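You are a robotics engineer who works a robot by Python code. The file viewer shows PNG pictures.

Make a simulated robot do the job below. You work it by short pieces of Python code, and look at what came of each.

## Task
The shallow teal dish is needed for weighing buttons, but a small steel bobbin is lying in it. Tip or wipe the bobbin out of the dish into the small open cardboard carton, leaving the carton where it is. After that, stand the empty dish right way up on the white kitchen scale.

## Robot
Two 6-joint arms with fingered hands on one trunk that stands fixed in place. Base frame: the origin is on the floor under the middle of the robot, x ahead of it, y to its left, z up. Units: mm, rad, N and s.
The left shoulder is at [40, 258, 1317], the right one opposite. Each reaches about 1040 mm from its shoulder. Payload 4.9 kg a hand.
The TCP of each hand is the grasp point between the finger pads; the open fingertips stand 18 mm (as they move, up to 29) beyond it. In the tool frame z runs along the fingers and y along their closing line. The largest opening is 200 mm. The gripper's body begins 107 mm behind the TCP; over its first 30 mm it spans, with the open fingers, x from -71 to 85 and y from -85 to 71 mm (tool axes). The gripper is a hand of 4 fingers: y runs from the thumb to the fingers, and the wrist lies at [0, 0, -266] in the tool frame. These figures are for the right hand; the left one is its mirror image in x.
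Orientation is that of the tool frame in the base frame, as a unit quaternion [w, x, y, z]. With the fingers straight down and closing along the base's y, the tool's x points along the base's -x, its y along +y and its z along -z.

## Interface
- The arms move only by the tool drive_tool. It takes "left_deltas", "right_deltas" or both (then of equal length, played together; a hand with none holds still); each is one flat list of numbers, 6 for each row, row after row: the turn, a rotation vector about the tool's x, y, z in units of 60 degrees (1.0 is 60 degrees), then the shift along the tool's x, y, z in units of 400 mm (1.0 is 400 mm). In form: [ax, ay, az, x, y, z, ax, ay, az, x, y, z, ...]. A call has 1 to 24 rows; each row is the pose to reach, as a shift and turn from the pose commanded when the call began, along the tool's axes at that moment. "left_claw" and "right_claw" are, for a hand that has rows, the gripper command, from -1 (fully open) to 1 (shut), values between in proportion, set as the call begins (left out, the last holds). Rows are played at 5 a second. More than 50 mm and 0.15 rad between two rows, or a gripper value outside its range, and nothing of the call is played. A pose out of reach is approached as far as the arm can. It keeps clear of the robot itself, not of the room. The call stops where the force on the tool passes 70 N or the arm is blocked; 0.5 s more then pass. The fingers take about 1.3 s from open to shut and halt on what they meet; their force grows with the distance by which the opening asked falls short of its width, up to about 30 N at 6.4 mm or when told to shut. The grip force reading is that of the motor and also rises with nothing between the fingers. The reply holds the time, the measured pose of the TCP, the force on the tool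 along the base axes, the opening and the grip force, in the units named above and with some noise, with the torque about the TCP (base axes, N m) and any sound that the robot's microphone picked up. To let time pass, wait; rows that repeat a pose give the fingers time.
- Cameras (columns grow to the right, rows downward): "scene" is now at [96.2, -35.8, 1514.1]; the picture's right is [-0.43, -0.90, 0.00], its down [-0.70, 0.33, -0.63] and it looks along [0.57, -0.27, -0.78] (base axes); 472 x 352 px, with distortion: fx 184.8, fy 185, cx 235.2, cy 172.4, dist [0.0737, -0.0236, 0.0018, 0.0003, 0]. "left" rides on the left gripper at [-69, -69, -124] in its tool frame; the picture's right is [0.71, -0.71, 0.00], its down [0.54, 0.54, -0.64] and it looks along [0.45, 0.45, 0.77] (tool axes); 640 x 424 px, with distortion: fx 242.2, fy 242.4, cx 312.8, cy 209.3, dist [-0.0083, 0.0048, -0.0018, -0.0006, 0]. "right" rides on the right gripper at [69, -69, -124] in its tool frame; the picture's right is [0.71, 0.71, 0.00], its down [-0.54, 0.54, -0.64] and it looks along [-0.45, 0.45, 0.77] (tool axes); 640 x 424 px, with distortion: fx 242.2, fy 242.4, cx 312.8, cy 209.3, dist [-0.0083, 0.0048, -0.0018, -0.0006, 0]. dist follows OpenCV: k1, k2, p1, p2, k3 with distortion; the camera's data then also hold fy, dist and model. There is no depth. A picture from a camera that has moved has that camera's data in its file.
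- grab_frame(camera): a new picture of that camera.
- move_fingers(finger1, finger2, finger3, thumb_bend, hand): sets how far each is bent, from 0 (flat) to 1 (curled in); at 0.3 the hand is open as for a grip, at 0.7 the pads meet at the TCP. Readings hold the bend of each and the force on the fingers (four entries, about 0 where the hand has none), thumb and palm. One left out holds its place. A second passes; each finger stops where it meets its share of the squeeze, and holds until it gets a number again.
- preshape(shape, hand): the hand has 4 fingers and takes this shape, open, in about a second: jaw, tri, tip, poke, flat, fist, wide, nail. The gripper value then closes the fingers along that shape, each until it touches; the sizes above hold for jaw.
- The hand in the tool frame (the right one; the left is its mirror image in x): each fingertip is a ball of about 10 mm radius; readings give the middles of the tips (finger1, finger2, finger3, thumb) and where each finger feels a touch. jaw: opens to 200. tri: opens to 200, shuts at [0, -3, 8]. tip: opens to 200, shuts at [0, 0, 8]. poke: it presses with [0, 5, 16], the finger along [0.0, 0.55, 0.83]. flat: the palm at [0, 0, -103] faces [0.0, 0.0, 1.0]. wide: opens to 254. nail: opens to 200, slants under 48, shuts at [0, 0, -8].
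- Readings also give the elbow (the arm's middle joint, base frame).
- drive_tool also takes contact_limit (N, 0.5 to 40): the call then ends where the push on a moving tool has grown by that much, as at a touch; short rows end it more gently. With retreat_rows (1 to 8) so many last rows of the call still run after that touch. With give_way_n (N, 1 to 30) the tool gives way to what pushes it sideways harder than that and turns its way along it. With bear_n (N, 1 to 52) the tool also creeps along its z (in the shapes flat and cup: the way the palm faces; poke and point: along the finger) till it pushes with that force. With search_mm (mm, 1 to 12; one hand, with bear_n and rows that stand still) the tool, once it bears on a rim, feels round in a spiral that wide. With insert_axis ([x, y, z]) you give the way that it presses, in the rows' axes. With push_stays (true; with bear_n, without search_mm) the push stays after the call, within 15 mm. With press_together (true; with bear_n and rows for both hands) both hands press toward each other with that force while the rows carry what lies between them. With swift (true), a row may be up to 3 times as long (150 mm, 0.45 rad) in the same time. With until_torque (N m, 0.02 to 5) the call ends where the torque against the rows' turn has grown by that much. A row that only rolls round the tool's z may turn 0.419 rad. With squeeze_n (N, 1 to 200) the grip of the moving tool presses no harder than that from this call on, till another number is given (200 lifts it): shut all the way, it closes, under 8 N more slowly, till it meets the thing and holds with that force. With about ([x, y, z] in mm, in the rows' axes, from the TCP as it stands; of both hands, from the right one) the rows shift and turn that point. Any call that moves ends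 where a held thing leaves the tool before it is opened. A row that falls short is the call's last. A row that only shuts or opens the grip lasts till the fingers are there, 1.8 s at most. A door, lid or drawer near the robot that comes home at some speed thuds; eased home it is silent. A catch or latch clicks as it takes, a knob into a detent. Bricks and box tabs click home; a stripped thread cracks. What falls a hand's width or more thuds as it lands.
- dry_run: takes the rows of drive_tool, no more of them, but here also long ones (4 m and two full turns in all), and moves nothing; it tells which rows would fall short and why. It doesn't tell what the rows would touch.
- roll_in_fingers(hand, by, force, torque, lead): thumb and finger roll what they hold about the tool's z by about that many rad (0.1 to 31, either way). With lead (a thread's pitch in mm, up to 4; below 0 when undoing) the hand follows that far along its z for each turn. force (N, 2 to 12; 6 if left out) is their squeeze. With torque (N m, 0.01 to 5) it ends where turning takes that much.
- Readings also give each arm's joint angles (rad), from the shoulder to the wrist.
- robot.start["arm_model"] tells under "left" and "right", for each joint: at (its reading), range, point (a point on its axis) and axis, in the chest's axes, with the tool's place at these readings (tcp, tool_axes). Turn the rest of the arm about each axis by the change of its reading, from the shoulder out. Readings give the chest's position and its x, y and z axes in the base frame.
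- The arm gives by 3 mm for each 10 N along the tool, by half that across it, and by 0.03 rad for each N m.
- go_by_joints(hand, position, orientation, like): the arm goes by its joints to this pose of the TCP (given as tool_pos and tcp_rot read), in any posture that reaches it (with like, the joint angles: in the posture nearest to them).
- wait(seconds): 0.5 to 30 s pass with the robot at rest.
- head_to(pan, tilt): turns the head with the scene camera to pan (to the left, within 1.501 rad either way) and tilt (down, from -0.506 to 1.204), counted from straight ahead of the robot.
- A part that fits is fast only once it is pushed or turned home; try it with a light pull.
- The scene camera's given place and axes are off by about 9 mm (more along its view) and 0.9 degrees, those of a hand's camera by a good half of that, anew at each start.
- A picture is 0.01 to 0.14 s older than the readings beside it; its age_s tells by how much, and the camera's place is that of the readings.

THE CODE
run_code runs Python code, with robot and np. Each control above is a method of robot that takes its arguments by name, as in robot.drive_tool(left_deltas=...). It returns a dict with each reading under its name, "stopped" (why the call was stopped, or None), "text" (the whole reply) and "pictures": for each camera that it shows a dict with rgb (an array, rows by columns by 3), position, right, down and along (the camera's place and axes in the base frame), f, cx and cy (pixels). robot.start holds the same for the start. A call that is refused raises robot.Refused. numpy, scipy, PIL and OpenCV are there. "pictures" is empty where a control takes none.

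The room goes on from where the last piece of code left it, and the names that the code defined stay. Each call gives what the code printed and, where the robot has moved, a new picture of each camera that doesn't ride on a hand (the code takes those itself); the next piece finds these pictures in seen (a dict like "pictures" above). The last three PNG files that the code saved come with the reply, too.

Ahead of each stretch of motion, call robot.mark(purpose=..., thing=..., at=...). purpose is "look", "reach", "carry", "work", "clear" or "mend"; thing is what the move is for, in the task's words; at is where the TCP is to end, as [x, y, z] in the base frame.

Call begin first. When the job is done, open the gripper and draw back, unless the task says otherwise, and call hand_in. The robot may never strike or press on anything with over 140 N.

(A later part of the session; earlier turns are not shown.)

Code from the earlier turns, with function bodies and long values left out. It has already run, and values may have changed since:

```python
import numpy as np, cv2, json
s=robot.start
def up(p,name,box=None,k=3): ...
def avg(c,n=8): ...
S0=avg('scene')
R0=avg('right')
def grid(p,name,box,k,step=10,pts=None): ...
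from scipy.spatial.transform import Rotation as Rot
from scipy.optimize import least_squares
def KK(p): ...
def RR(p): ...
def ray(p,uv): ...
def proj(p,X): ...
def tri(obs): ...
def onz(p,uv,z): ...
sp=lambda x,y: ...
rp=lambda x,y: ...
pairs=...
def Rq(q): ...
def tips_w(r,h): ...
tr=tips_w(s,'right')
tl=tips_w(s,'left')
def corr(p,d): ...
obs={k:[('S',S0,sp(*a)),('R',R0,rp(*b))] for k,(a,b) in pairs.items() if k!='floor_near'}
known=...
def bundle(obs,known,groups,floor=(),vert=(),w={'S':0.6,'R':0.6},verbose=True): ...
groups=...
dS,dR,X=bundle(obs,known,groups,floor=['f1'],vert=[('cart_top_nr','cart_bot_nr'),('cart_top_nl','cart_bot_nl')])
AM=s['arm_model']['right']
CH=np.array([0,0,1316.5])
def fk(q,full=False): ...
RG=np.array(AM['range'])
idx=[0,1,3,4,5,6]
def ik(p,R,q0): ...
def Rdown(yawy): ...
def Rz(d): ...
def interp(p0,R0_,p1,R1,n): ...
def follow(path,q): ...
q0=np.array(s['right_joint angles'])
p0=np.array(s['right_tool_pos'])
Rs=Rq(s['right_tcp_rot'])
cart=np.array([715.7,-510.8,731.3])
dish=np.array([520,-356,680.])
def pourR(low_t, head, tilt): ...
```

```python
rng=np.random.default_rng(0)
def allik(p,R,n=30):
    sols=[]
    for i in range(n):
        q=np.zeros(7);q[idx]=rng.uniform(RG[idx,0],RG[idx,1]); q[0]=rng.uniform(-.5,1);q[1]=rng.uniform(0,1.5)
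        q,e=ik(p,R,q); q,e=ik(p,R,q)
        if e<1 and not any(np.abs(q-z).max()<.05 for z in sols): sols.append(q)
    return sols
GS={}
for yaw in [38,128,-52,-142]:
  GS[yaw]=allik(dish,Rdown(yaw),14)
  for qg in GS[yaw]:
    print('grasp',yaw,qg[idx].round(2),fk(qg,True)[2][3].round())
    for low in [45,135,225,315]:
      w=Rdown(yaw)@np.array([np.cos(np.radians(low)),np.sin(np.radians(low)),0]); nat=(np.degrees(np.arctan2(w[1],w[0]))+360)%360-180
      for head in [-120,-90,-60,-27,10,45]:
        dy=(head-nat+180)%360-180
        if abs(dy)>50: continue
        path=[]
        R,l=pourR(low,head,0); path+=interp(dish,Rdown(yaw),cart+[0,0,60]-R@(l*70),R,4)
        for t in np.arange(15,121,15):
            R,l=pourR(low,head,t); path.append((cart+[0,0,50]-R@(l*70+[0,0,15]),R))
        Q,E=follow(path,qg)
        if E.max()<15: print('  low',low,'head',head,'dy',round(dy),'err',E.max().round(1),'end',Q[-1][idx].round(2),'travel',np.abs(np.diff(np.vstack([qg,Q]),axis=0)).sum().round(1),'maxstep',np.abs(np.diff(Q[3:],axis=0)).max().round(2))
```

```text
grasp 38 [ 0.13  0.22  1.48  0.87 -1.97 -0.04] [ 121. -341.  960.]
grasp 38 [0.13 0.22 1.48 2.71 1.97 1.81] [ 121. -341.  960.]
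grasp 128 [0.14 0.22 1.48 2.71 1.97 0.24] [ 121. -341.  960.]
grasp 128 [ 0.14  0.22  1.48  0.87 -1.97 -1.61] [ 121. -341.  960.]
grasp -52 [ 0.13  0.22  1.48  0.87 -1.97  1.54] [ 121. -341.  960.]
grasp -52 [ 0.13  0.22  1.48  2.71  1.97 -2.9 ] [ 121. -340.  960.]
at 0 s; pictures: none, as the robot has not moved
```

```python
def evalp(yaw,qg,low,head,maxt=120,show=False):
    path=[]
    R,l=pourR(low,head,0); path+=interp(dish,Rdown(yaw),cart+[0,0,60]-R@(l*70),R,4)
    for t in np.arange(10,maxt+1,10):
        R,l=pourR(low,head,t); path.append((cart+[0,0,50]-R@(l*70+[0,0,15]),R))
    Q,E=follow(path,qg)
    if show:
        for (p,R),q,e in zip(path,Q,E): print(p.round(),q[idx].round(2),e.round(1),fk(q,True)[2][[3,5]].round().tolist())
    return Q,E
for qg in GS[38]:
    for low,head in [(315,-27),(315,10),(315,45),(45,-90),(45,-60),(225,60),(225,90),(135,170)]:
        Q,E=evalp(38,qg,low,head); print(qg[4].round(2),low,head,E.round(),Q[-1][idx].round(2))
Q,E=evalp(38,GS[38][0],315,-27,show=True)
```

```text
0.87 315 -27 [ 0.  0.  0. 45.  6.  0.  0.  0.  0.  0.  0.  0.  0.  0.  0.  0.] [ 0.32  0.17  0.55 -2.25 -1.47  2.55]
0.87 315 10 [  0.   0.   0.  39.   4.   0.   0.   0.   0.   0.   0.   0.  10.  60.
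 110. 160.] [ 0.19  0.53  0.94  2.86 -0.89 -2.77]
0.87 315 45 [  0.   0.   0.  18.   1.  16.  26.  31.  30.  23.  11.   4.  23.  46.
  87. 136.] [ 0.74  0.58  0.03  2.86 -1.88 -2.38]
0.87 45 -90 [  0.   0.   0.  14.   0.   0.   0.   0.   0.   0.   0.  15.  35.  57.
  81. 107.] [ 0.74 -0.04  0.17 -1.28 -2.09  0.5 ]
0.87 45 -60 [ 0.  0.  0. 35.  3.  0.  0.  0.  0.  0.  0.  0.  0.  0.  2. 32.] [ 0.63  0.01  0.17 -1.7  -1.85  0.71]
0.87 225 60 [  0.   0.   0.   5.   5.  10.  11.   7.   0.  13.  29.  48.  69.  91.
 120. 160.] [ 0.76  0.59  0.03  2.86 -2.03 -0.65]
0.87 225 90 [  0.   0.   0.   0.   0.   0.  16.  36.  59.  83. 108. 134. 160. 185.
 210. 239.] [ 0.8   0.6   0.08  2.86 -2.33 -0.32]
0.87 135 170 [  0.   0.   0.   0.   0.  13.  50.  89. 128. 169. 210. 254. 299. 345.
 389. 421.] [ 1.03  0.12  0.03  0.05 -2.86 -0.83]
2.71 315 -27 [  0.   0.   0.  45.   7.   4.   6.   4.   0.   0.  14.  57. 101. 147.
 192. 238.] [-0.05  0.31  1.7   2.3   0.5   3.  ]
2.71 315 10 [  0.   0.   0.  39.  22.  49.  79. 105. 125. 127.  94.  77.  87. 117.
 157. 199.] [ 0.06  0.44  1.22  2.86 -0.49  3.  ]
2.71 315 45 [  0.   0.   0.  18.  25.  68. 115. 162. 211. 259. 217. 209. 212. 226.
 239. 268.] [ 0.68  0.45  0.03  2.86 -1.57  3.  ]
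2.71 45 -90 [  0.   0.   0.  15.   0.   0.   0.   0.   0.   0.   0.  15.  35.  57.
  81. 107.] [ 0.74 -0.04  0.17  0.44  2.09  2.23]
2.71 45 -60 [ 0.  0.  0. 35.  3.  0.  0.  0.  0.  0.  0.  0.  0.  0.  2. 32.] [0.63 0.01 0.17 0.27 1.85 2.68]
2.71 225 60 [  0.   0.   0.   5.  22.  66. 112. 158. 201. 235. 250. 266. 290. 322.
 358. 398.] [1.15 0.67 0.03 2.86 2.86 0.32]
2.71 225 90 [  0.   0.   0.   0.   7.  43.  77. 108. 135. 156. 173. 197. 229. 270.
 314. 361.] [1.11 0.61 0.03 2.86 2.86 0.28]
2.71 135 170 [  0.   0.   0.   0.   0.  13.  50.  89. 128. 169. 210. 254. 299. 345.
 389. 421.] [ 1.03  0.12  0.03  0.59  2.86 -0.29]
[ 585. -403.  708.] [ 0.33  0.28  1.27  0.91 -1.97 -0.01] 0.0 [[188.0, -361.0, 988.0], [584.0, -403.0, 974.0]]
[ 649. -449.  736.] [ 0.57  0.31  0.98  0.87 -1.91 -0.05] 0.0 [[259.0, -373.0, 1035.0], [649.0, -449.0, 1001.0]]
[ 714. -496.  763.] [ 0.97  0.32  0.37  0.67 -1.63 -0.22] 0.0 [[350.0, -376.0, 1142.0], [713.0, -496.0, 1029.0]]
[ 778. -543.  791.] [ 1.13  0.35  0.17  0.57 -1.46 -0.25] 45.2 [[371.0, -386.0, 1196.0], [723.0, -522.0, 1067.0]]
[ 775. -541.  808.] [ 1.13  0.34  0.17  0.5  -1.35 -0.27] 6.0 [[372.0, -384.0, 1198.0], [726.0, -517.0, 1071.0]]
[ 770. -538.  819.] [ 0.76  0.36  0.81  0.62 -1.5  -0.11] 0.0 [[304.0, -391.0, 1087.0], [689.0, -497.0, 1069.0]]
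[ 763. -535.  829.] [ 0.57  0.38  1.1   0.56 -1.41 -0.06] 0.0 [[254.0, -397.0, 1042.0], [645.0, -475.0, 1059.0]]
[ 755. -531.  838.] [ 0.41  0.39  1.29  0.44 -1.26 -0.02] 0.0 [[208.0, -399.0, 1013.0], [603.0, -453.0, 1041.0]]
[ 746. -526.  845.] [ 0.28  0.38  1.41  0.26 -1.07  0.03] 0.0 [[167.0, -398.0, 993.0], [564.0, -434.0, 1015.0]]
[ 735. -521.  849.] [ 0.17  0.37  1.48  0.01 -0.86  0.12] 0.0 [[132.0, -392.0, 979.0], [530.0, -416.0, 982.0]]
[ 724. -515.  852.] [ 0.09  0.34  1.49 -0.35 -0.66  0.31] 0.0 [[104.0, -381.0, 968.0], [502.0, -402.0, 943.0]]
[ 713. -510.  853.] [ 0.04  0.3   1.45 -0.9  -0.51  0.73] 0.0 [[87.0, -367.0, 961.0], [480.0, -391.0, 899.0]]
[ 702. -504.  851.] [ 0.02  0.26  1.35 -1.58 -0.52  1.36] 0.0 [[82.0, -353.0, 957.0], [465.0, -383.0, 851.0]]
[ 692. -499.  848.] [ 0.05  0.22  1.19 -2.03 -0.72  1.88] 0.0 [[92.0, -341.0, 955.0], [458.0, -380.0, 801.0]]
[ 682. -494.  842.] [ 0.13  0.2   0.96 -2.22 -1.03  2.23] 0.0 [[122.0, -331.0, 958.0], [459.0, -380.0, 751.0]]
[ 673. -489.  834.] [ 0.32  0.17  0.55 -2.25 -1.47  2.55] 0.0 [[186.0, -323.0, 978.0], [468.0, -385.0, 701.0]]
at 0 s; pictures: none, as the robot has not moved
```

```python
pre=np.array([520,-356,800.])
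for yaw,qq in [(38,[0.13,0.22,0,1.48,0.87,-1.97,-0.04]),(128,[0.14,0.22,0,1.48,0.87,-1.97,-1.61]),(128,[0.14,0.22,0,1.48,2.71,1.97,.24])]:
    qp,e=ik(pre,Rdown(yaw),qq); print(yaw,qp,e)
    for t in np.linspace(0,1,9):
        P_,R_,pts=fk(q0+(qp-q0)*t,True); u=(pre-p0)/np.linalg.norm(pre-p0); d=P_-p0; a=np.clip(d@u,0,np.linalg.norm(pre-p0))
        print('  ',P_.round(),R_[:,2].round(2),round(np.linalg.norm(d-a*u)),pts[3].round())
def rows(path,p,R):
    out=[]
    for P_,R_ in path:
        out+=list(Rot.from_matrix(R.T@R_).as_rotvec()/np.radians(60))+list(R.T@(np.array(P_)-p)/400)
    return [float(v) for v in out]
print(robot.dry_run(right_deltas=rows([(pre,Rdown(128))],p0,Rs))['text'])
print(robot.dry_run(right_deltas=rows([(pre,Rdown(38))],p0,Rs))['text'])
```

```text
38 [ 0.17   0.29   0.     1.73   1.232 -2.427  0.314] 0.0018467522584349153
   [ 487. -554. 1017.] [ 0.  0. -1.] 1 [ 125. -600. 1444.]
   [ 583. -482. 1031.] [ 0.43  0.36 -0.83] 111 [  94. -624. 1378.]
   [ 670. -477. 1098.] [ 0.8   0.41 -0.43] 215 [  71. -631. 1305.]
   [ 714. -549. 1146.] [ 0.99  0.12 -0.1 ] 262 [  59. -622. 1230.]
   [ 706. -640. 1115.] [ 0.95 -0.3  -0.07] 256 [  57. -597. 1157.]
   [ 664. -674. 1010.] [ 0.76 -0.56 -0.34] 215 [  65. -556. 1091.]
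   [ 610. -615.  889.] [ 0.49 -0.51 -0.7 ] 175 [  83. -502. 1036.]
   [ 558. -490.  814.] [ 0.22 -0.26 -0.94] 102 [ 106. -438.  994.]
   [ 520. -356.  800.] [ 0.  0. -1.] 0 [ 133. -365.  970.]
128 [ 0.17   0.29   0.     1.73   1.231 -2.428 -1.256] 0.0018425497303785592
   [ 487. -554. 1017.] [ 0.  0. -1.] 1 [ 125. -600. 1444.]
   [ 583. -482. 1031.] [ 0.43  0.36 -0.83] 111 [  93. -624. 1378.]
   [ 670. -477. 1098.] [ 0.8   0.41 -0.43] 215 [  71. -631. 1305.]
   [ 714. -549. 1146.] [ 0.99  0.12 -0.1 ] 262 [  59. -622. 1230.]
   [ 706. -640. 1115.] [ 0.95 -0.3  -0.07] 256 [  57. -597. 1157.]
   [ 664. -674. 1010.] [ 0.76 -0.56 -0.34] 215 [  65. -556. 1091.]
   [ 610. -615.  889.] [ 0.49 -0.51 -0.7 ] 175 [  83. -502. 1036.]
   [ 558. -490.  814.] [ 0.22 -0.26 -0.94] 102 [ 106. -437.  994.]
   [ 520. -356.  800.] [-0.  0. -1.] 0 [ 133. -365.  970.]
128 [0.17  0.29  0.    1.73  2.513 2.428 0.025] 0.0016070480195692317
   [ 487. -554. 1017.] [ 0.  0. -1.] 1 [ 125. -600. 1444.]
   [ 455. -404. 1050.] [-0.05  0.65 -0.76] 140 [  93. -624. 1378.]
   [ 460. -322. 1187.] [ 0.01  1.   -0.1 ] 288 [  71. -631. 1305.]
   [ 468. -375. 1341.] [0.06 0.77 0.63] 371 [  59. -622. 1230.]
   [ 462. -538. 1399.] [0.03 0.08 1.  ] 384 [  57. -597. 1157.]
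   [ 454. -701. 1300.] [-0.04 -0.66  0.75] 322 [  65. -556. 1091.]
   [ 464. -744. 1086.] [-0.06 -1.    0.04] 204 [  83. -502. 1036.]
   [ 494. -612.  879.] [-0.02 -0.72 -0.7 ] 136 [ 106. -437.  994.]
   [ 520. -356.  800.] [-0.  0. -1.] 0 [ 133. -365.  970.]
right hand would fall short: row 1 (row 1: joint 2 at its end (1 is at the shoulder); short by 103.0 mm and 0.419 rad; another posture of the arm reaches the last pose)
right fingertips at the last pose, as now bent (base frame): [[434.0, -423.0, 793.0], [452.0, -270.0, 793.0], [605.0, -288.0, 793.0], [587.0, -442.0, 793.0]]
right hand would fall short: row 1 (row 1: joint 2 at its end (1 is at the shoulder); short by 105.0 mm and 0.122 rad; another posture of the arm reaches the last pose)
right fingertips at the last pose, as now bent (base frame): [[452.0, -270.0, 793.0], [605.0, -288.0, 793.0], [587.0, -442.0, 793.0], [433.0, -424.0, 793.0]]
at 0 s; pictures: scene
```

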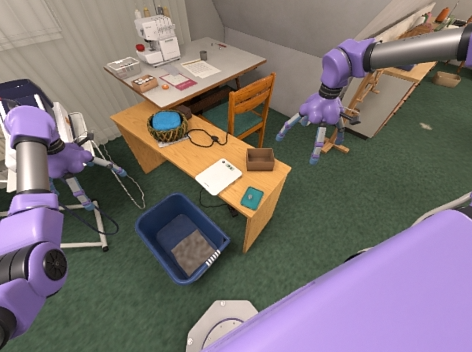

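```python
def quat(R):
    q=Rot.from_matrix(R).as_quat(); return [float(q[3]),float(q[0]),float(q[1]),float(q[2])]
pre=np.array([520,-356,810.])
qp,e=ik(pre,Rdown(128),[0.17,0.29,0,1.73,1.23,-2.43,-1.26]); print(qp,e)
robot.mark(purpose='reach',thing='teal dish',at=pre.tolist())
try:
    r=robot.go_by_joints(hand='right',position=pre.tolist(),orientation=quat(Rdown(128)),like=[float(v) for v in qp])
    print(r['text'])
    R1=avg('right'); S1=avg('scene'); up(R1,'r.png',None,2)
except robot.Refused as ex: print('refused',ex)
```

```text
[ 0.177  0.296  0.     1.746  1.272 -2.472 -1.217] 0.0002094908285687593
time: 7.7
left_tool_pos: [737.0, 258.4, 893.8]
left_tcp_rot: [0.0, 0.0, 1.0, 0.001]
left_wrist_force: [0.3, 0.3, 0.2]
left_torque: [0.01, 0.02, 0.0]
left_opening: 199.7
left_finger_force: 0.1
left_shape: jaw
left_bend: [0.3, 0.3, 0.3, 0.3]
left_finger forces: [0.0, 0.1, 0.0, 0.1, 0.0, 0.1]
left_fingertips: [[-110.0, 0.7, 8.0], [0.3, 110.6, 8.3], [110.6, 0.3, 7.9], [0.2, -110.1, 8.1]]
left_joint angles: [0.85, 0.0, 0.0, 0.965, 0.829, -2.283, 2.4]
left_elbow: [339.0, 257.1, 1094.7]
right_tool_pos: [519.5, -356.2, 810.0]
right_tcp_rot: [0.001, -0.327, 0.945, 0.001]
right_wrist_force: [-0.3, -0.2, 1.2]
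right_torque: [0.0, 0.03, 0.01]
right_opening: 199.6
right_finger_force: 0.1
right_shape: jaw
right_bend: [0.3, 0.3, 0.3, 0.3]
right_finger forces: [0.1, 0.1, 0.1, 0.0, 0.1, 0.0]
right_fingertips: [[109.5, 0.0, 8.2], [0.0, 109.0, 8.5], [-110.0, -0.7, 7.8], [-0.2, -110.5, 8.3]]
right_joint angles: [0.175, 0.298, 0.0, 1.745, 1.272, -2.464, -1.223]
right_elbow: [134.4, -366.4, 967.8]
chest position: [-0.1, -0.6, 1315.9]
chest axes: [[1.0, 0.0, -0.0001], [0.0, 1.0, -0.0001], [0.0001, 0.0001, 1.0]]
head pan, tilt: [-0.44, 0.888]
at 8 s; pictures: scene, r.png
```

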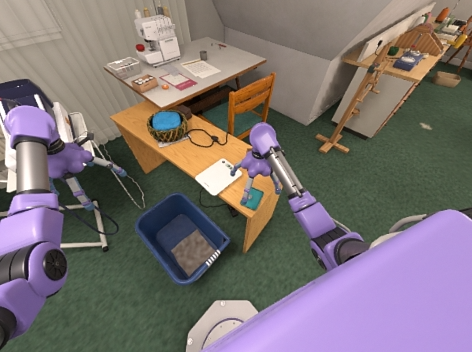

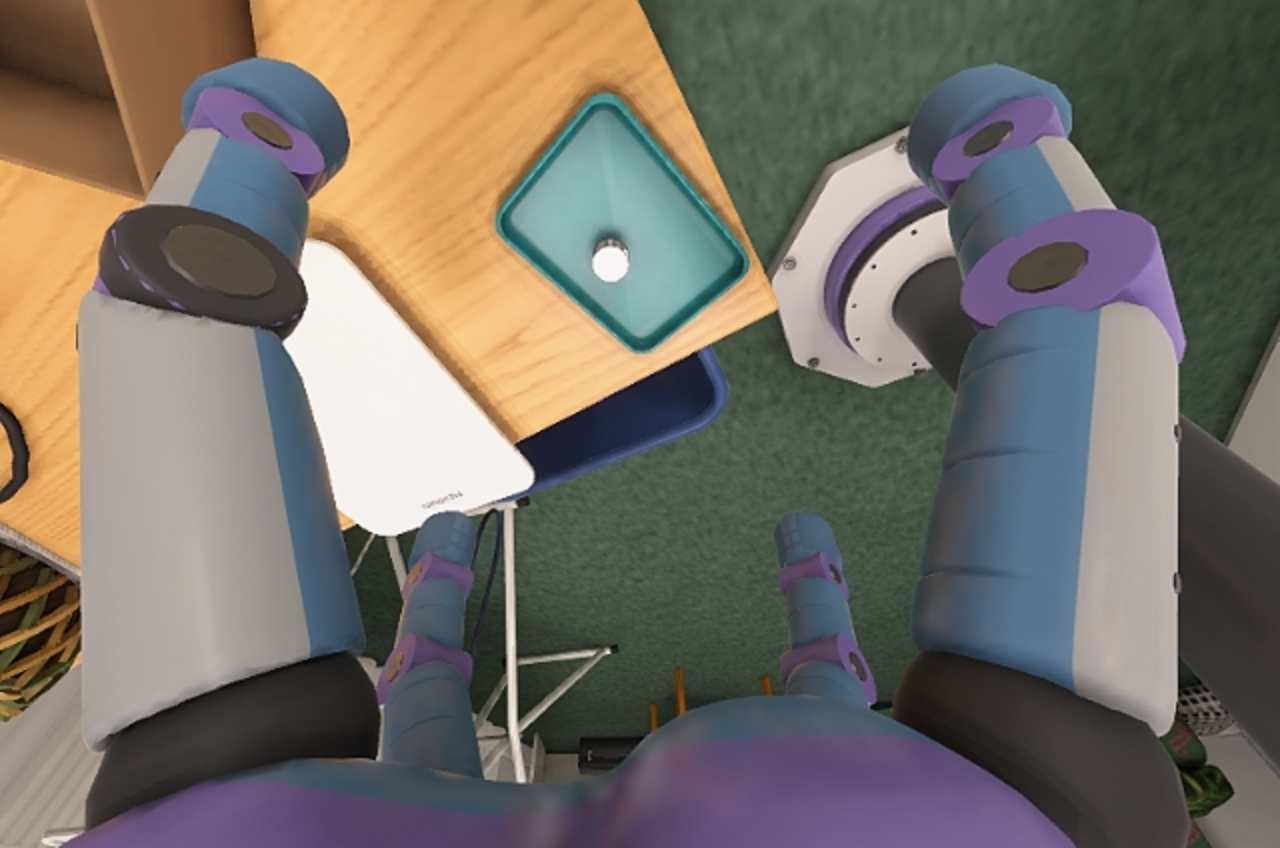

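```python
r1=r
grid(R1,'r.png',(235,35,405,190),8,pts=proj(corr(R1,dR),[X[k] for k in ['desk_near','bobbin','dish_a','dish_b','dish_c','dish_d']]))
grid(R1,'r2.png',(0,0,300,280),4,step=20,pts=proj(corr(R1,dR),[X[k] for k in ['logo','cart_top_nl','cart_bot_nl']]))
grid(S1,'s.png',(185,115,305,230),9,pts=proj(corr(S1,dS),tips_w(r1,'right')))
```

```text
at 8 s; pictures: r.png, r2.png, s.png
```

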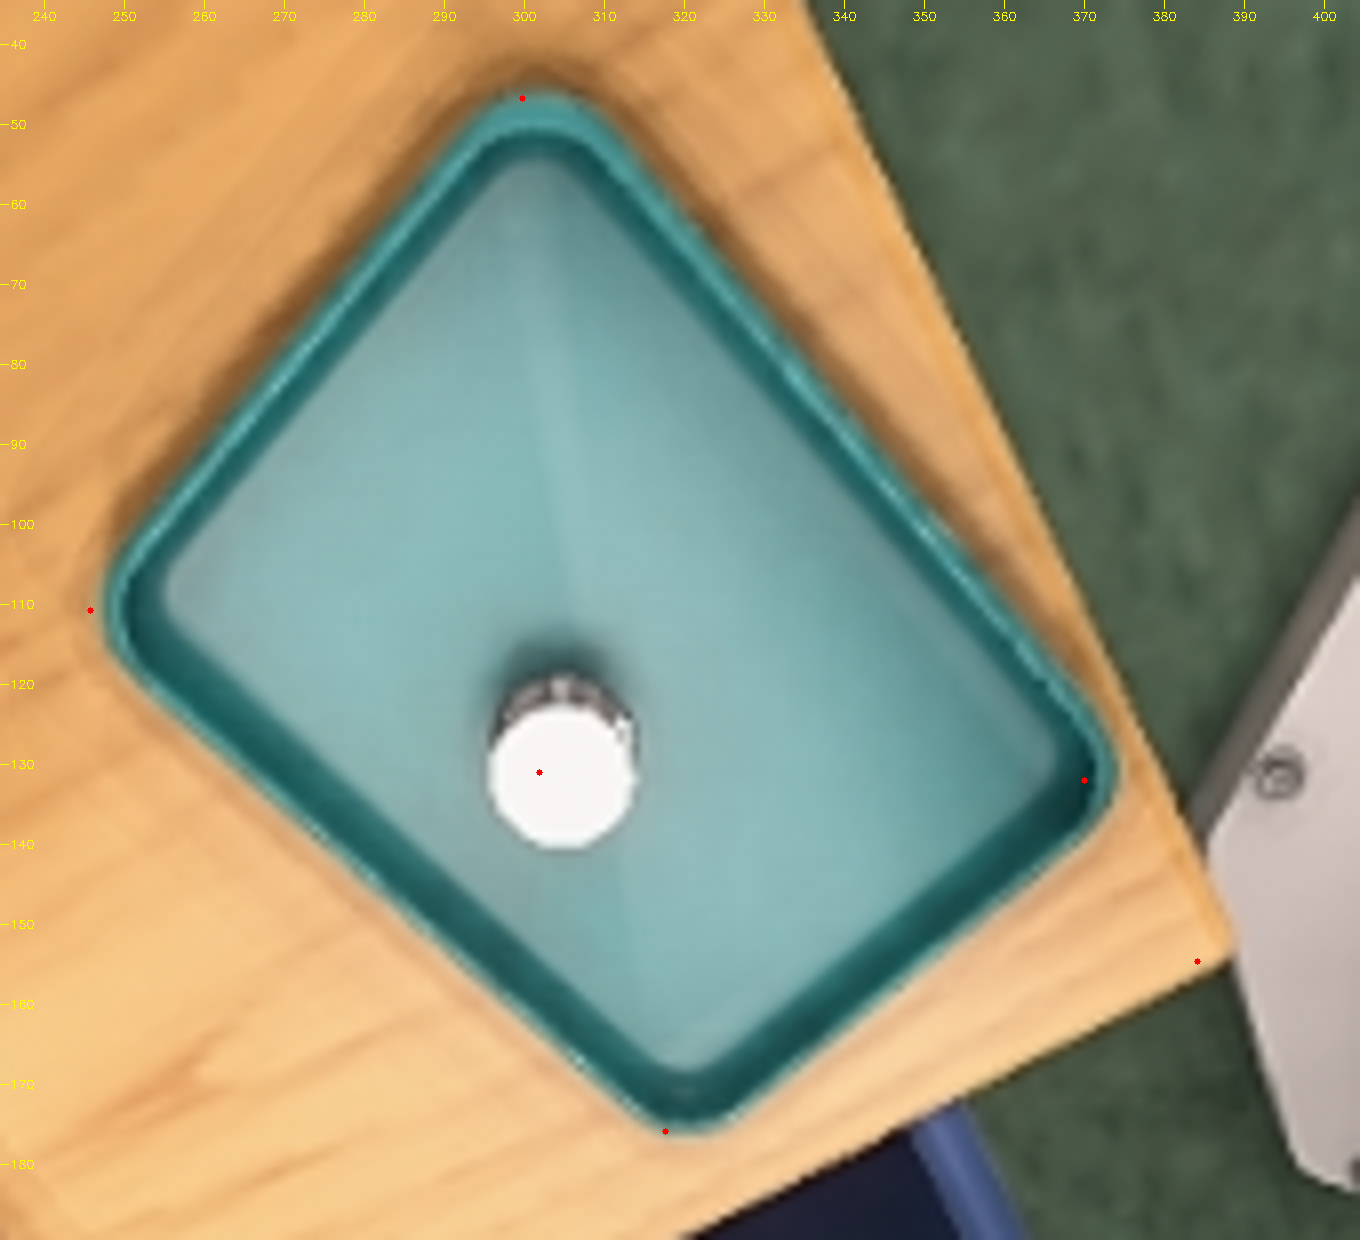

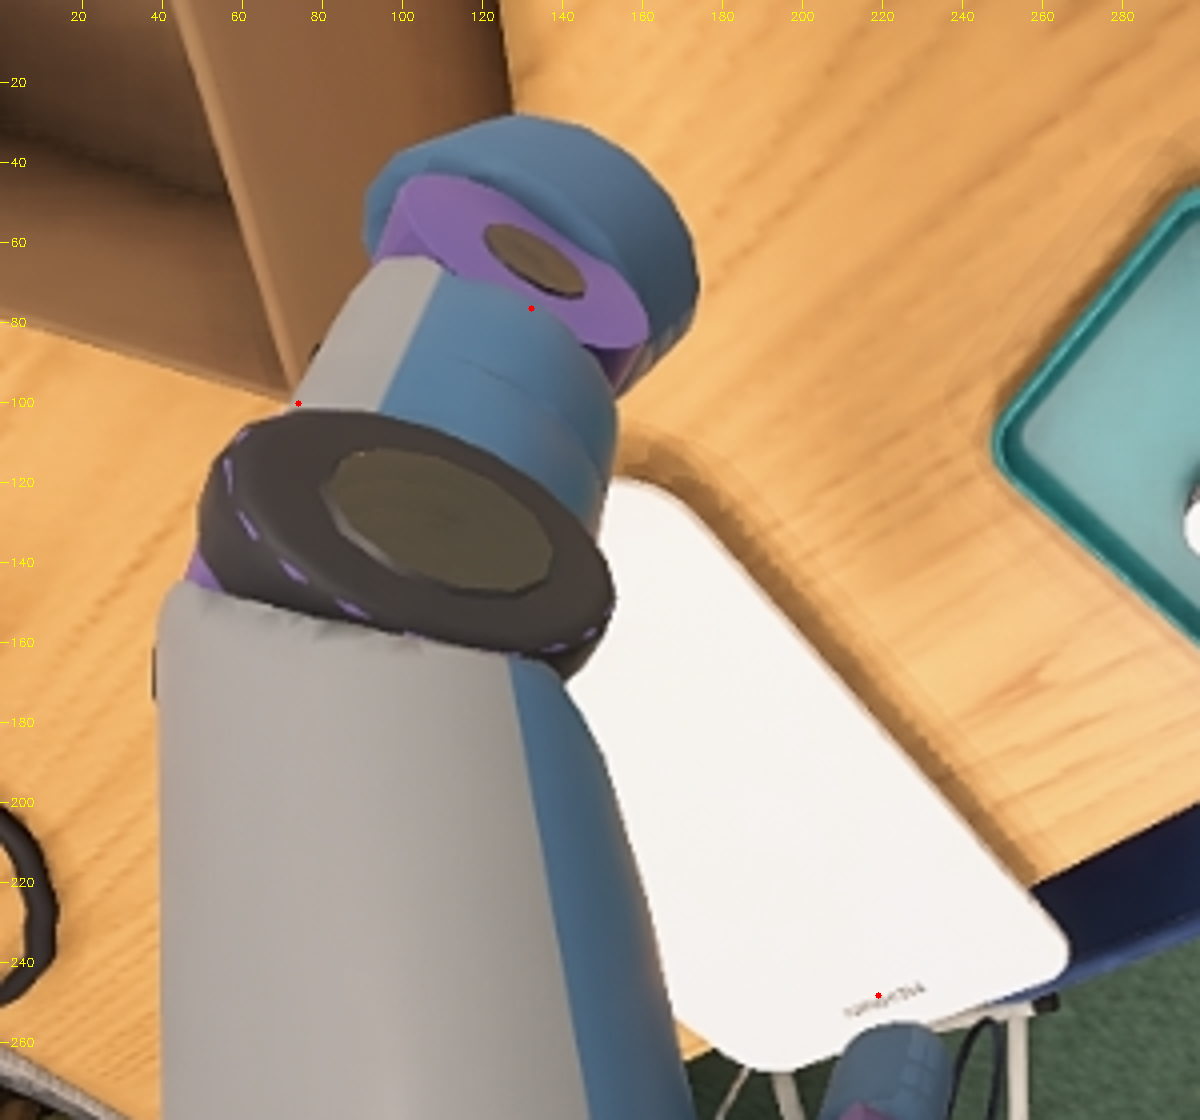

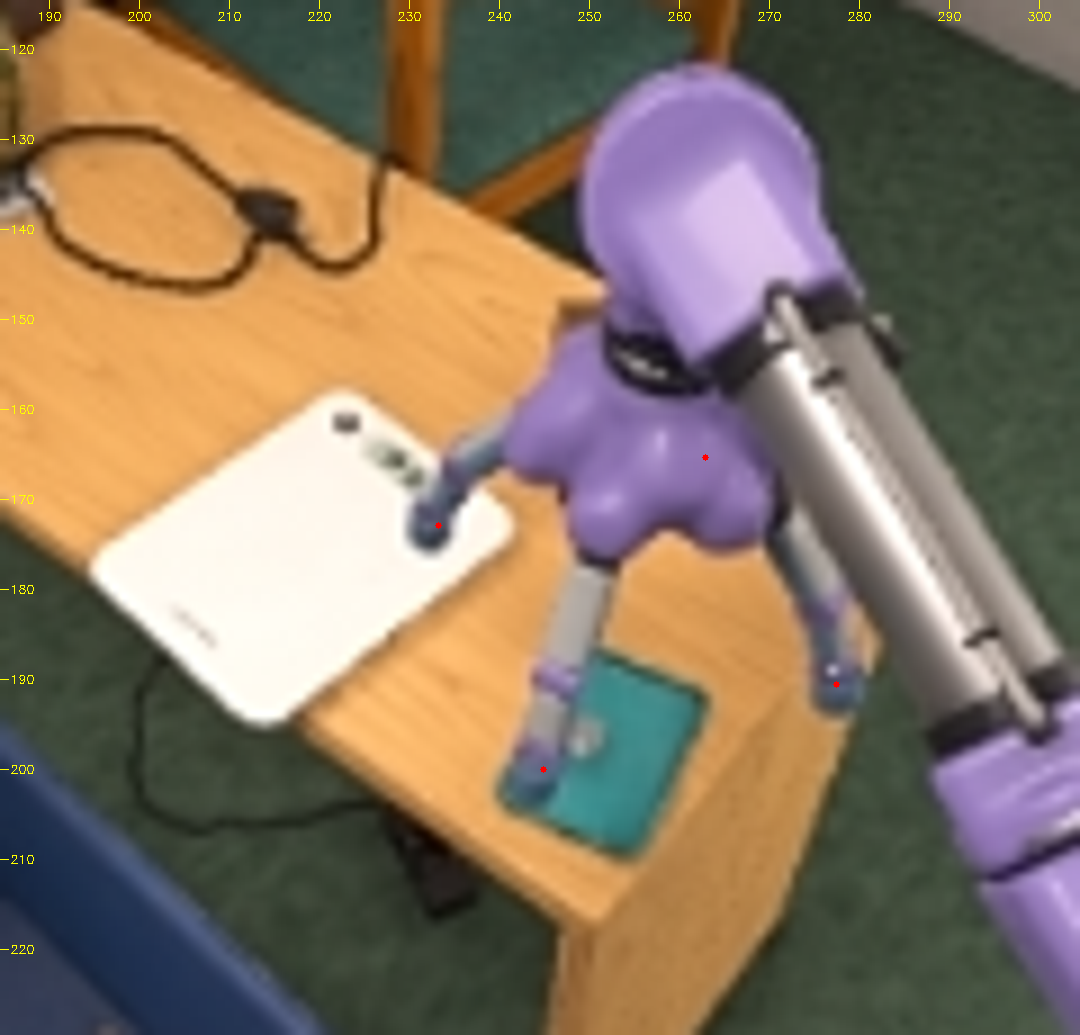

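```python
r1p=lambda x,y:(235+x/8-.5,35+y/8-.5)
obs['desk_near'].append(('R',R1,r1p(1228,955)))
obs['bobbin'].append(('R',R1,r1p(561,777)))
obs['logo'].append(('R',R1,(885/4-.5,1000/4-.5)))
obs['cart_top_nl'].append(('R',R1,(296/4-.5,402/4-.5)))
obs['dish_a'].append(('R',R1,r1p(108,603)));obs['dish_b'].append(('R',R1,r1p(538,100)));obs['dish_c'].append(('R',R1,r1p(1110,775)));obs['dish_d'].append(('R',R1,r1p(684,1131)))
t1=tips_w(r1,'right')
known+=[('S',S1,t1[0],(277,190.7)),('S',S1,t1[1],(243.6,200.5)),('S',S1,t1[2],(231.8,173))]
dS,dR,X=bundle(obs,known,groups,floor=['f1'],vert=[('cart_top_nr','cart_bot_nr'),('cart_top_nl','cart_bot_nl')])
def teal_contour(p,box,k=6):
    im=cv2.resize(p['rgb'][box[1]:box[3],box[0]:box[2]],None,fx=k,fy=k,interpolation=cv2.INTER_CUBIC).astype(float)
    m=((im[...,1]-im[...,0])/(im.sum(2)+30)>0.0).astype(np.uint8)&(im[...,2]>0.8*im[...,1]).astype(np.uint8)
    m=cv2.morphologyEx(m,cv2.MORPH_OPEN,np.ones((7,7)))
    cs,_=cv2.findContours(m,cv2.RETR_EXTERNAL,cv2.CHAIN_APPROX_NONE)
    c0=np.array([m.shape[1]/2,m.shape[0]/2])
    c=max([c for c in cs if cv2.pointPolygonTest(c,tuple(map(float,c0)),False)>0],key=cv2.contourArea)[:,0]
    return (c+.5)/k-.5+np.array(box[:2])
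c0=teal_contour(R0,(362,84,444,160))[::12]; c1=teal_contour(R1,(240,40,380,182))[::16]
def sdf(P,cx,cy,a,L,W,rc):
    d=P[:,:2]-[cx,cy];u=d@[np.cos(a),np.sin(a)];v=d@[-np.sin(a),np.cos(a)]
    qx=np.abs(u)-L/2+rc;qy=np.abs(v)-W/2+rc
    return np.hypot(np.maximum(qx,0),np.maximum(qy,0))+np.minimum(np.maximum(qx,qy),0)-rc
def onzs(p,uv,z):
    n=cv2.undistortPoints(np.array(uv,float)[:,None],KK(p),np.array(p['dist'],float))[:,0]
    d=np.c_[n,np.ones(len(n))]@RR(p);o=np.array(p['position']);return o+d*((z-o[2])/d[:,2])[:,None]
for nm,p,c in [('R0',R0,c0),('R1',R1,c1)]:
    Pp=onzs(corr(p,dR),c,X['dish_a'][2])
    o=least_squares(lambda x:sdf(Pp,*x),[520,-356,np.radians(128),125,88,10],loss='soft_l1'); print(nm,o.x,np.degrees(o.x[2]),np.std(o.fun))
dfit=o.x
grid(R1,'r.png',(235,35,405,190),6,pts=c1)
```

```text
cost 16.295807403741115 S [-0.006  0.019 -0.004  6.58  -0.898 29.108] R [-0.005  0.009 -0.004 -1.873 -4.999 -0.584]
desk_far [ 610.4 -676.3  653.8] [[-0.1, -0.7], [0.1, -0.2]]
desk_near [ 429.6 -303.2  653.9] [[0.2, -0.1], [-0.1, -0.5], [-0.3, 0.2]]
bobbin [ 528.7 -349.8  668.3] [[0.1, 0.1], [0.3, 0.1], [-0.1, -0.2]]
cart_top_nr [ 632.8 -555.4  734.1] [[0.4, 0.3], [-0.2, 0.1]]
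cart_top_nl [ 696.3 -421.   734.1] [[1.3, 0.1], [0.2, 0.5], [0.1, -0.1]]
cart_top_fl [ 792.5 -467.2  734.1] [[-0.1, -0.0], [-0.0, -0.1]]
cart_top_fr [ 729.6 -602.1  734.1] [[0.2, 0.0], [0.1, 0.1]]
cart_bot_nr [ 632.8 -555.8  653.9] [[-0.4, 0.1], [0.1, -0.0]]
cart_bot_nl [ 695.9 -420.9  653.8] [[-0.2, -0.0], [-0.2, 0.3]]
button [ 802.9 -318.4  672.9] [[0.0, 0.1], [-0.0, 0.0]]
disp [ 749.9 -337.   672.9] [[0.2, -0.0], [0.1, 0.1]]
logo [ 689.7 -171.1  673. ] [[-0.1, -0.1], [0.2, -0.1], [-0.1, -0.2]]
dish_a [ 586.3 -377.9  663.2] [[-0.0, 0.1], [-0.3, -0.2], [-0.0, 0.1]]
dish_b [ 521.  -427.7  663.1] [[-0.1, 0.3], [0.1, 0.6], [0.2, -0.1]]
dish_c [ 451.4 -339.   663.1] [[0.1, -0.4], [-0.0, -0.4], [-0.1, 0.1]]
dish_d [ 517.1 -286.5  663.1] [[-0.5, -0.8], [0.0, -0.5], [-0.1, 0.0]]
f1 [ 443.2 -317.9    0.1] [[0.3, 0.4], [-0.0, 0.2]]
chair_l [1204.5 -557.7  851.5] [[0.0, -0.0], [0.0, -0.0]]
knot [1028.4 -348.6  663.6] [[0.0, 0.3], [-0.0, 0.1]]
R0 [ 518.964 -357.703    2.235  121.532   93.479   14.402] 128.07656352036682 0.3713171910982181
R1 [ 518.778 -357.057    2.237  122.365   92.334   13.135] 128.1605631731323 0.14667070512756028
at 8 s; pictures: r.png
```

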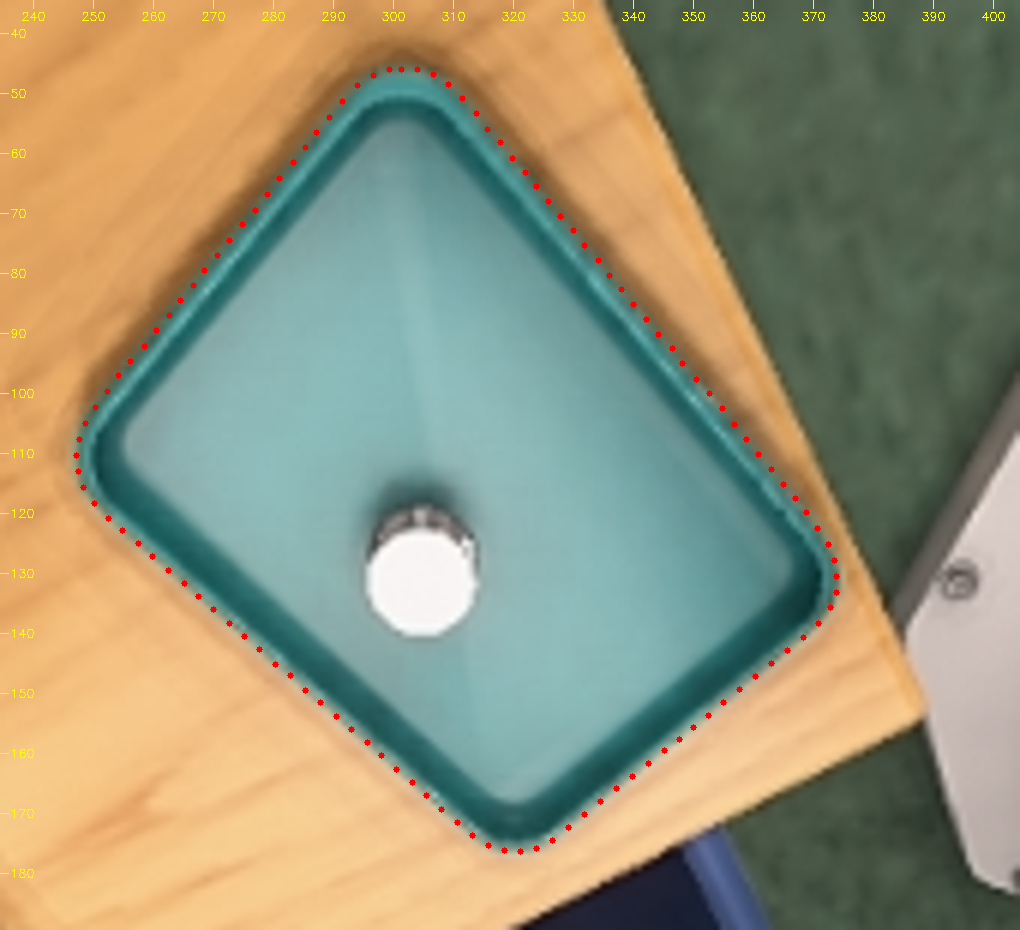

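```python
# wall height from the floor outline
fl=np.array([r1p(*a) for a in [(480,195),(400,290),(300,408),(200,530),(165,590),(215,655),(330,762),(450,872),(580,992),(684,1068),(760,1020),(880,922),(1010,815),(1054,765),(1000,682),(900,565),(780,425),(660,285),(590,200),(535,158)]])
for z in [650,652,654,656,658]:
    Pp=onzs(corr(R1,dR),fl,z); o=least_squares(lambda x:sdf(Pp,*x),[520,-356,np.radians(128),110,80,8]); print(z,o.x,np.std(o.fun))
cmd=[pre.copy(),Rdown(128)]
def drive(path,**kw):
    r=robot.drive_tool(right_deltas=rows(path,*cmd),**kw)
    if r['stopped']: cmd[:]=[np.array(r['right_tool_pos']),Rq(r['right_tcp_rot'])]
    else: cmd[:]=[np.array(path[-1][0]),path[-1][1]]
    return r
def show(r):
    print('stopped:',r['stopped']); print('\n'.join(l for l in r['text'].split('\n') if not l.startswith(('left','chest','head'))))
def ease(p0,R0_,p1,R1,n):
    rv=Rot.from_matrix(R1@R0_.T).as_rotvec(); T=np.linspace(0,1,n+1)[1:]; T=0.5*T+0.5*(3*T**2-2*T**3)
    return [(p0+(p1-p0)*t,Rot.from_rotvec(rv*t).as_matrix()@R0_) for t in T]
tgt=np.array([519.0,-357.0,697.])
robot.mark(purpose='reach',thing='teal dish',at=[519,-357,683])
r2=drive(ease(*cmd,tgt,Rdown(128.1),7),right_claw=-0.5); show(r2)
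R2=avg('right'); up(R2,'r.png',None,2)
```

```text
650 [ 519.585 -355.128    2.233  110.894   78.377    6.529] 0.20287785538973307
652 [ 519.51  -355.862    2.233  110.103   77.818    6.482] 0.2014303624706125
654 [ 519.435 -356.596    2.233  109.312   77.258    6.435] 0.19998286954942263
656 [ 519.36  -357.33     2.233  108.521   76.699    6.389] 0.1985353766286774
658 [ 519.285 -358.064    2.233  107.73    76.14     6.342] 0.19708788370832417
stopped: None
time: 9.5
right_tool_pos: [519.8, -356.5, 698.0]
right_tcp_rot: [0.001, -0.326, 0.945, 0.003]
right_wrist_force: [0.3, -0.6, 0.6]
right_torque: [-0.02, 0.01, 0.01]
right_opening: 148.0
right_finger_force: 0.0
right_shape: jaw
right_bend: [0.4, 0.4, 0.4, 0.41]
right_finger forces: [0.0, 0.0, 0.0, 0.0, 0.0, 0.0]
right_fingertips: [[84.7, -0.3, 7.8], [0.2, 84.7, 7.8], [-84.8, 0.0, 7.3], [0.4, -84.9, 8.9]]
right_joint angles: [0.133, 0.237, 0.0, 1.522, 0.92, -2.035, -1.567]
right_elbow: [124.0, -347.2, 962.4]
right joints allow a turn about the tool's z of: [4.538, -1.396]
at 10 s; pictures: scene, r.png
```

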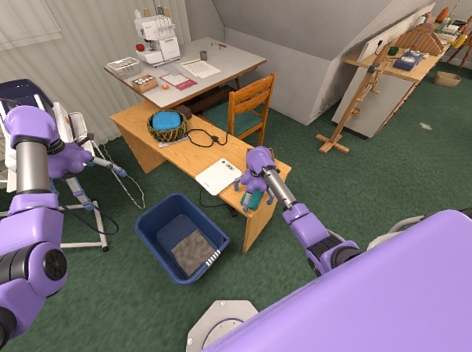

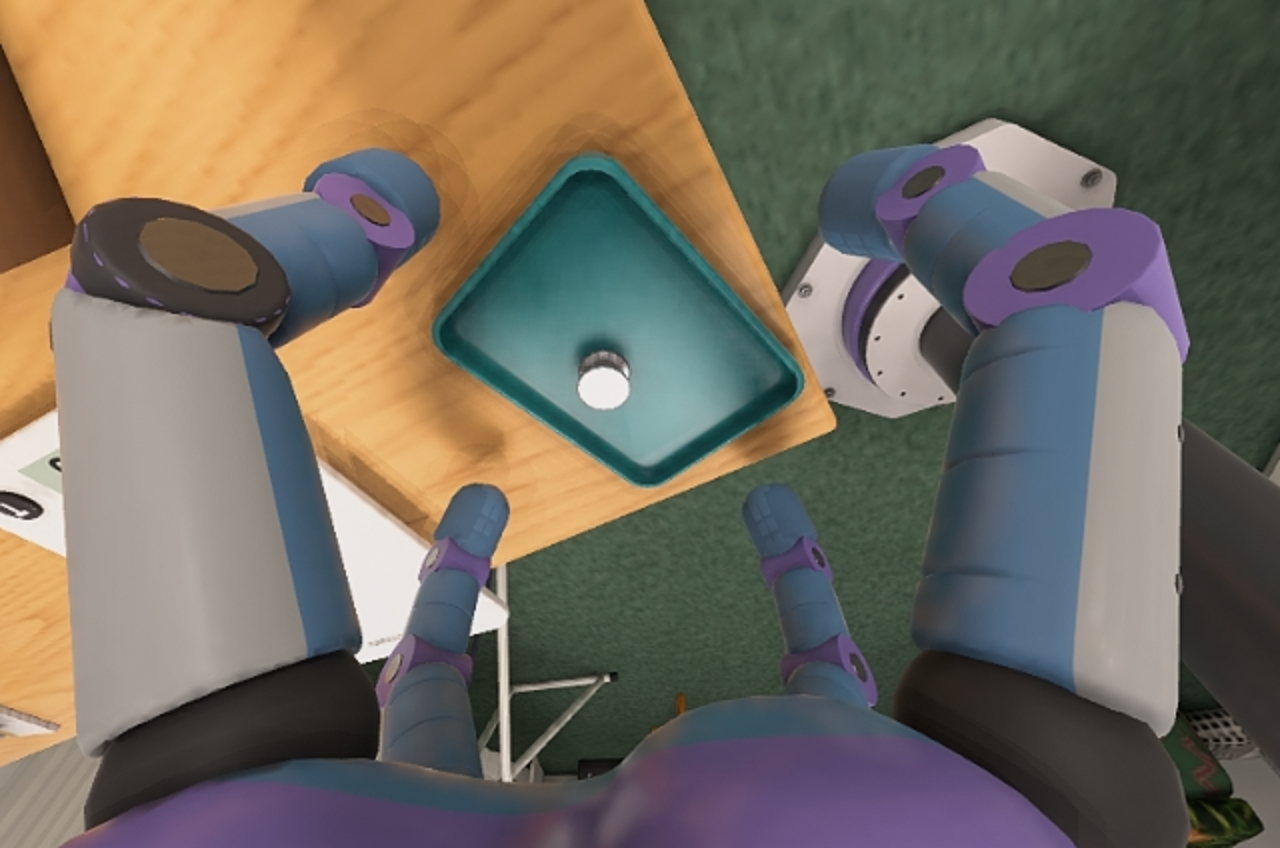

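```python
grid(R2,'r.png',(205,65,430,255),6,pts=proj(corr(R2,dR),[X[k] for k in ['desk_near','bobbin','dish_a','dish_b','dish_c','dish_d']]))
c2=teal_contour(R2,(208,70,410,250))[::20]
Pp=onzs(corr(R2,dR),c2,X['dish_a'][2]); o=least_squares(lambda x:sdf(Pp,*x),dfit,loss='soft_l1'); print(o.x,np.degrees(o.x[2]),np.std(o.fun))
print(proj(corr(R2,dR),tips_w(r2,'right')))
```

```text
[ 520.5   -355.724    2.236  124.011   94.144   13.426] 128.12980462850166 0.19972151735639604
[[429.075 112.738]
 [384.087 257.844]
 [241.577 258.058]
 [201.204 109.47 ]]
at 10 s; pictures: r.png
```

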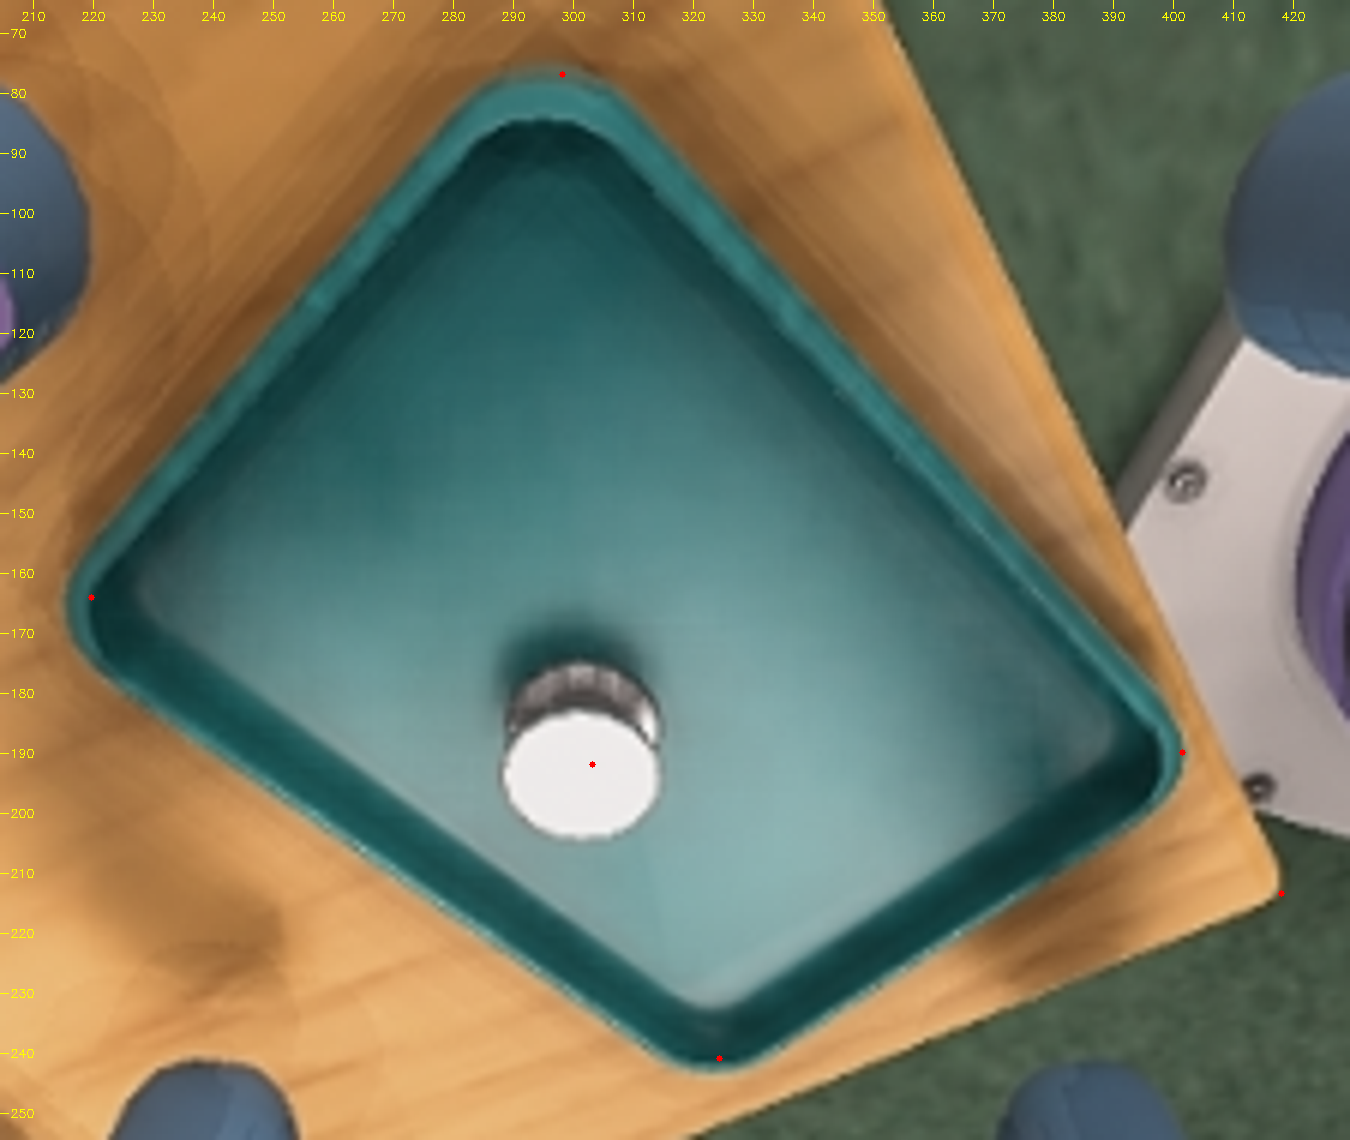

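```python
r2p=lambda x,y:(205+x/6-.5,65+y/6-.5)
obs['desk_near'].append(('R',R2,r2p(1282,893)))
obs['bobbin'].append(('R',R2,r2p(581,774)))
obs['dish_a'].append(('R',R2,r2p(73,615)));obs['dish_b'].append(('R',R2,r2p(552,80)));obs['dish_c'].append(('R',R2,r2p(1175,752)));obs['dish_d'].append(('R',R2,r2p(711,1066)))
obs['button'].append(('R',R2,(7.5,252)))
dS,dR,X=bundle(obs,known,groups,floor=['f1'],vert=[('cart_top_nr','cart_bot_nr'),('cart_top_nl','cart_bot_nl')])
for nm,p,c in [('R0',R0,c0),('R1',R1,c1),('R2',R2,c2)]:
    Pp=onzs(corr(p,dR),c,X['dish_a'][2])
    o=least_squares(lambda x:sdf(Pp,*x),dfit,loss='soft_l1'); print(nm,o.x,np.degrees(o.x[2]),np.std(o.fun))
print(proj(corr(R2,dR),tips_w(r2,'right')))
```

```text
cost 26.44296029641322 S [-0.005  0.018 -0.006  9.079 -0.111 30.168] R [-0.007  0.007 -0.009  0.64  -5.139 -1.355]
desk_far [ 610.7 -675.3  656.4] [[-0.2, -0.7], [0.1, -0.2]]
desk_near [ 428.5 -305.   656.4] [[0.4, -0.1], [-0.1, -0.9], [-0.1, -0.2], [-0.2, 0.5]]
bobbin [ 527.5 -350.8  672.2] [[0.2, 0.0], [0.4, 0.2], [-0.6, -0.1], [0.4, -0.1]]
cart_top_nr [ 632.5 -554.4  736.1] [[0.3, 0.3], [-0.3, 0.0]]
cart_top_nl [ 694.5 -420.4  736. ] [[1.3, 0.3], [0.1, 0.2], [-0.0, 0.1]]
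cart_top_fl [ 791.7 -465.8  736.1] [[-0.3, 0.0], [-0.1, -0.1]]
cart_top_fr [ 729.6 -600.6  736.1] [[0.0, 0.0], [-0.0, 0.0]]
cart_bot_nr [ 632.5 -554.8  656.5] [[-0.6, 0.1], [0.2, -0.0]]
cart_bot_nl [ 694.4 -420.4  656.5] [[-0.2, 0.1], [-0.1, 0.1]]
button [ 799.7 -318.5  678.9] [[0.1, -0.1], [0.2, 0.6], [0.1, -0.2]]
disp [ 746.  -337.8  678.6] [[0.5, -0.1], [0.2, 0.2]]
logo [ 685.2 -174.3  678.6] [[0.4, -0.2], [0.5, -0.0], [-0.2, -0.1]]
dish_a [ 585.3 -377.6  667. ] [[-0.1, 0.1], [0.0, 0.2], [-0.9, 0.9], [0.6, -0.8]]
dish_b [ 519.9 -427.9  666.5] [[-0.0, 0.4], [0.2, 0.5], [-0.2, -0.2], [0.2, 0.0]]
dish_c [ 450.9 -340.7  666.1] [[0.2, -0.5], [-0.3, -0.4], [-0.5, -0.4], [0.3, 0.7]]
dish_d [ 515.9 -287.9  666.6] [[-0.3, -0.9], [0.1, -0.3], [-0.5, 0.1], [0.3, -0.1]]
f1 [ 445.3 -320.3    0.1] [[0.3, 0.3], [0.0, 0.2]]
chair_l [1197.8 -554.4  857. ] [[0.0, -0.1], [0.0, -0.0]]
knot [1024.7 -347.7  668. ] [[0.0, 0.3], [-0.0, 0.1]]
R0 [ 517.778 -358.85     2.241  120.425   92.746   14.321] 128.37895723060194 0.35748132159223395
R1 [ 517.242 -358.005    2.24   120.892   91.402   12.98 ] 128.36604004571865 0.15227134401349443
R2 [ 518.31  -357.747    2.24   121.452   92.524   13.136] 128.36492346038878 0.2116479642152921
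[[424.822 113.413]
 [381.051 257.63 ]
 [239.109 256.994]
 [198.066 109.074]]
at 10 s; pictures: none, as the robot has not moved
```

```python
Rg=Rdown(128.3)
zs=[692,687,683,680,678,676.5,675,673.5,672,670.5,669,667.5]
path=[(np.array([519-1.2*min(1,(i+1)/3),-357-0.8*min(1,(i+1)/3),z]),Rg) for i,z in enumerate(zs)]
r3=drive(path,contact_limit=2.5); show(r3)
R3=avg('right'); up(R3,'r.png',None,2)
```

```text
stopped: stopped in row 7 (right hand): the force on the tool changed by as much as was asked; the commanded pose now lies on the row's line, as far along as the tool got
time: 11.4
right_tool_pos: [517.0, -358.3, 678.1]
right_tcp_rot: [0.001, -0.326, 0.945, 0.003]
right_wrist_force: [-0.3, -0.3, 0.9]
right_torque: [0.05, 0.04, 0.01]
right_opening: 148.0
right_finger_force: 0.0
right_shape: jaw
right_bend: [0.4, 0.4, 0.4, 0.41]
right_finger forces: [0.0, 0.5, 0.4, 0.0, 0.1, 0.0]
right_fingertips: [[84.7, -0.3, 7.8], [0.2, 84.7, 7.8], [-84.8, 0.0, 7.3], [0.4, -84.9, 8.9]]
right_touch: [-, [3.3, 89.2, 18.6], [-87.3, -2.9, 19.5], -]
right_joint angles: [0.129, 0.232, 0.0, 1.478, 0.878, -1.965, -1.614]
right_elbow: [118.4, -342.8, 960.9]
right joints allow a turn about the tool's z of: [4.538, -1.396]
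stopped in row 7 (right hand): the force on the tool changed by as much as was asked; the commanded pose now lies on the row's line, as far along as the tool got
at 11 s; pictures: scene, r.png
```

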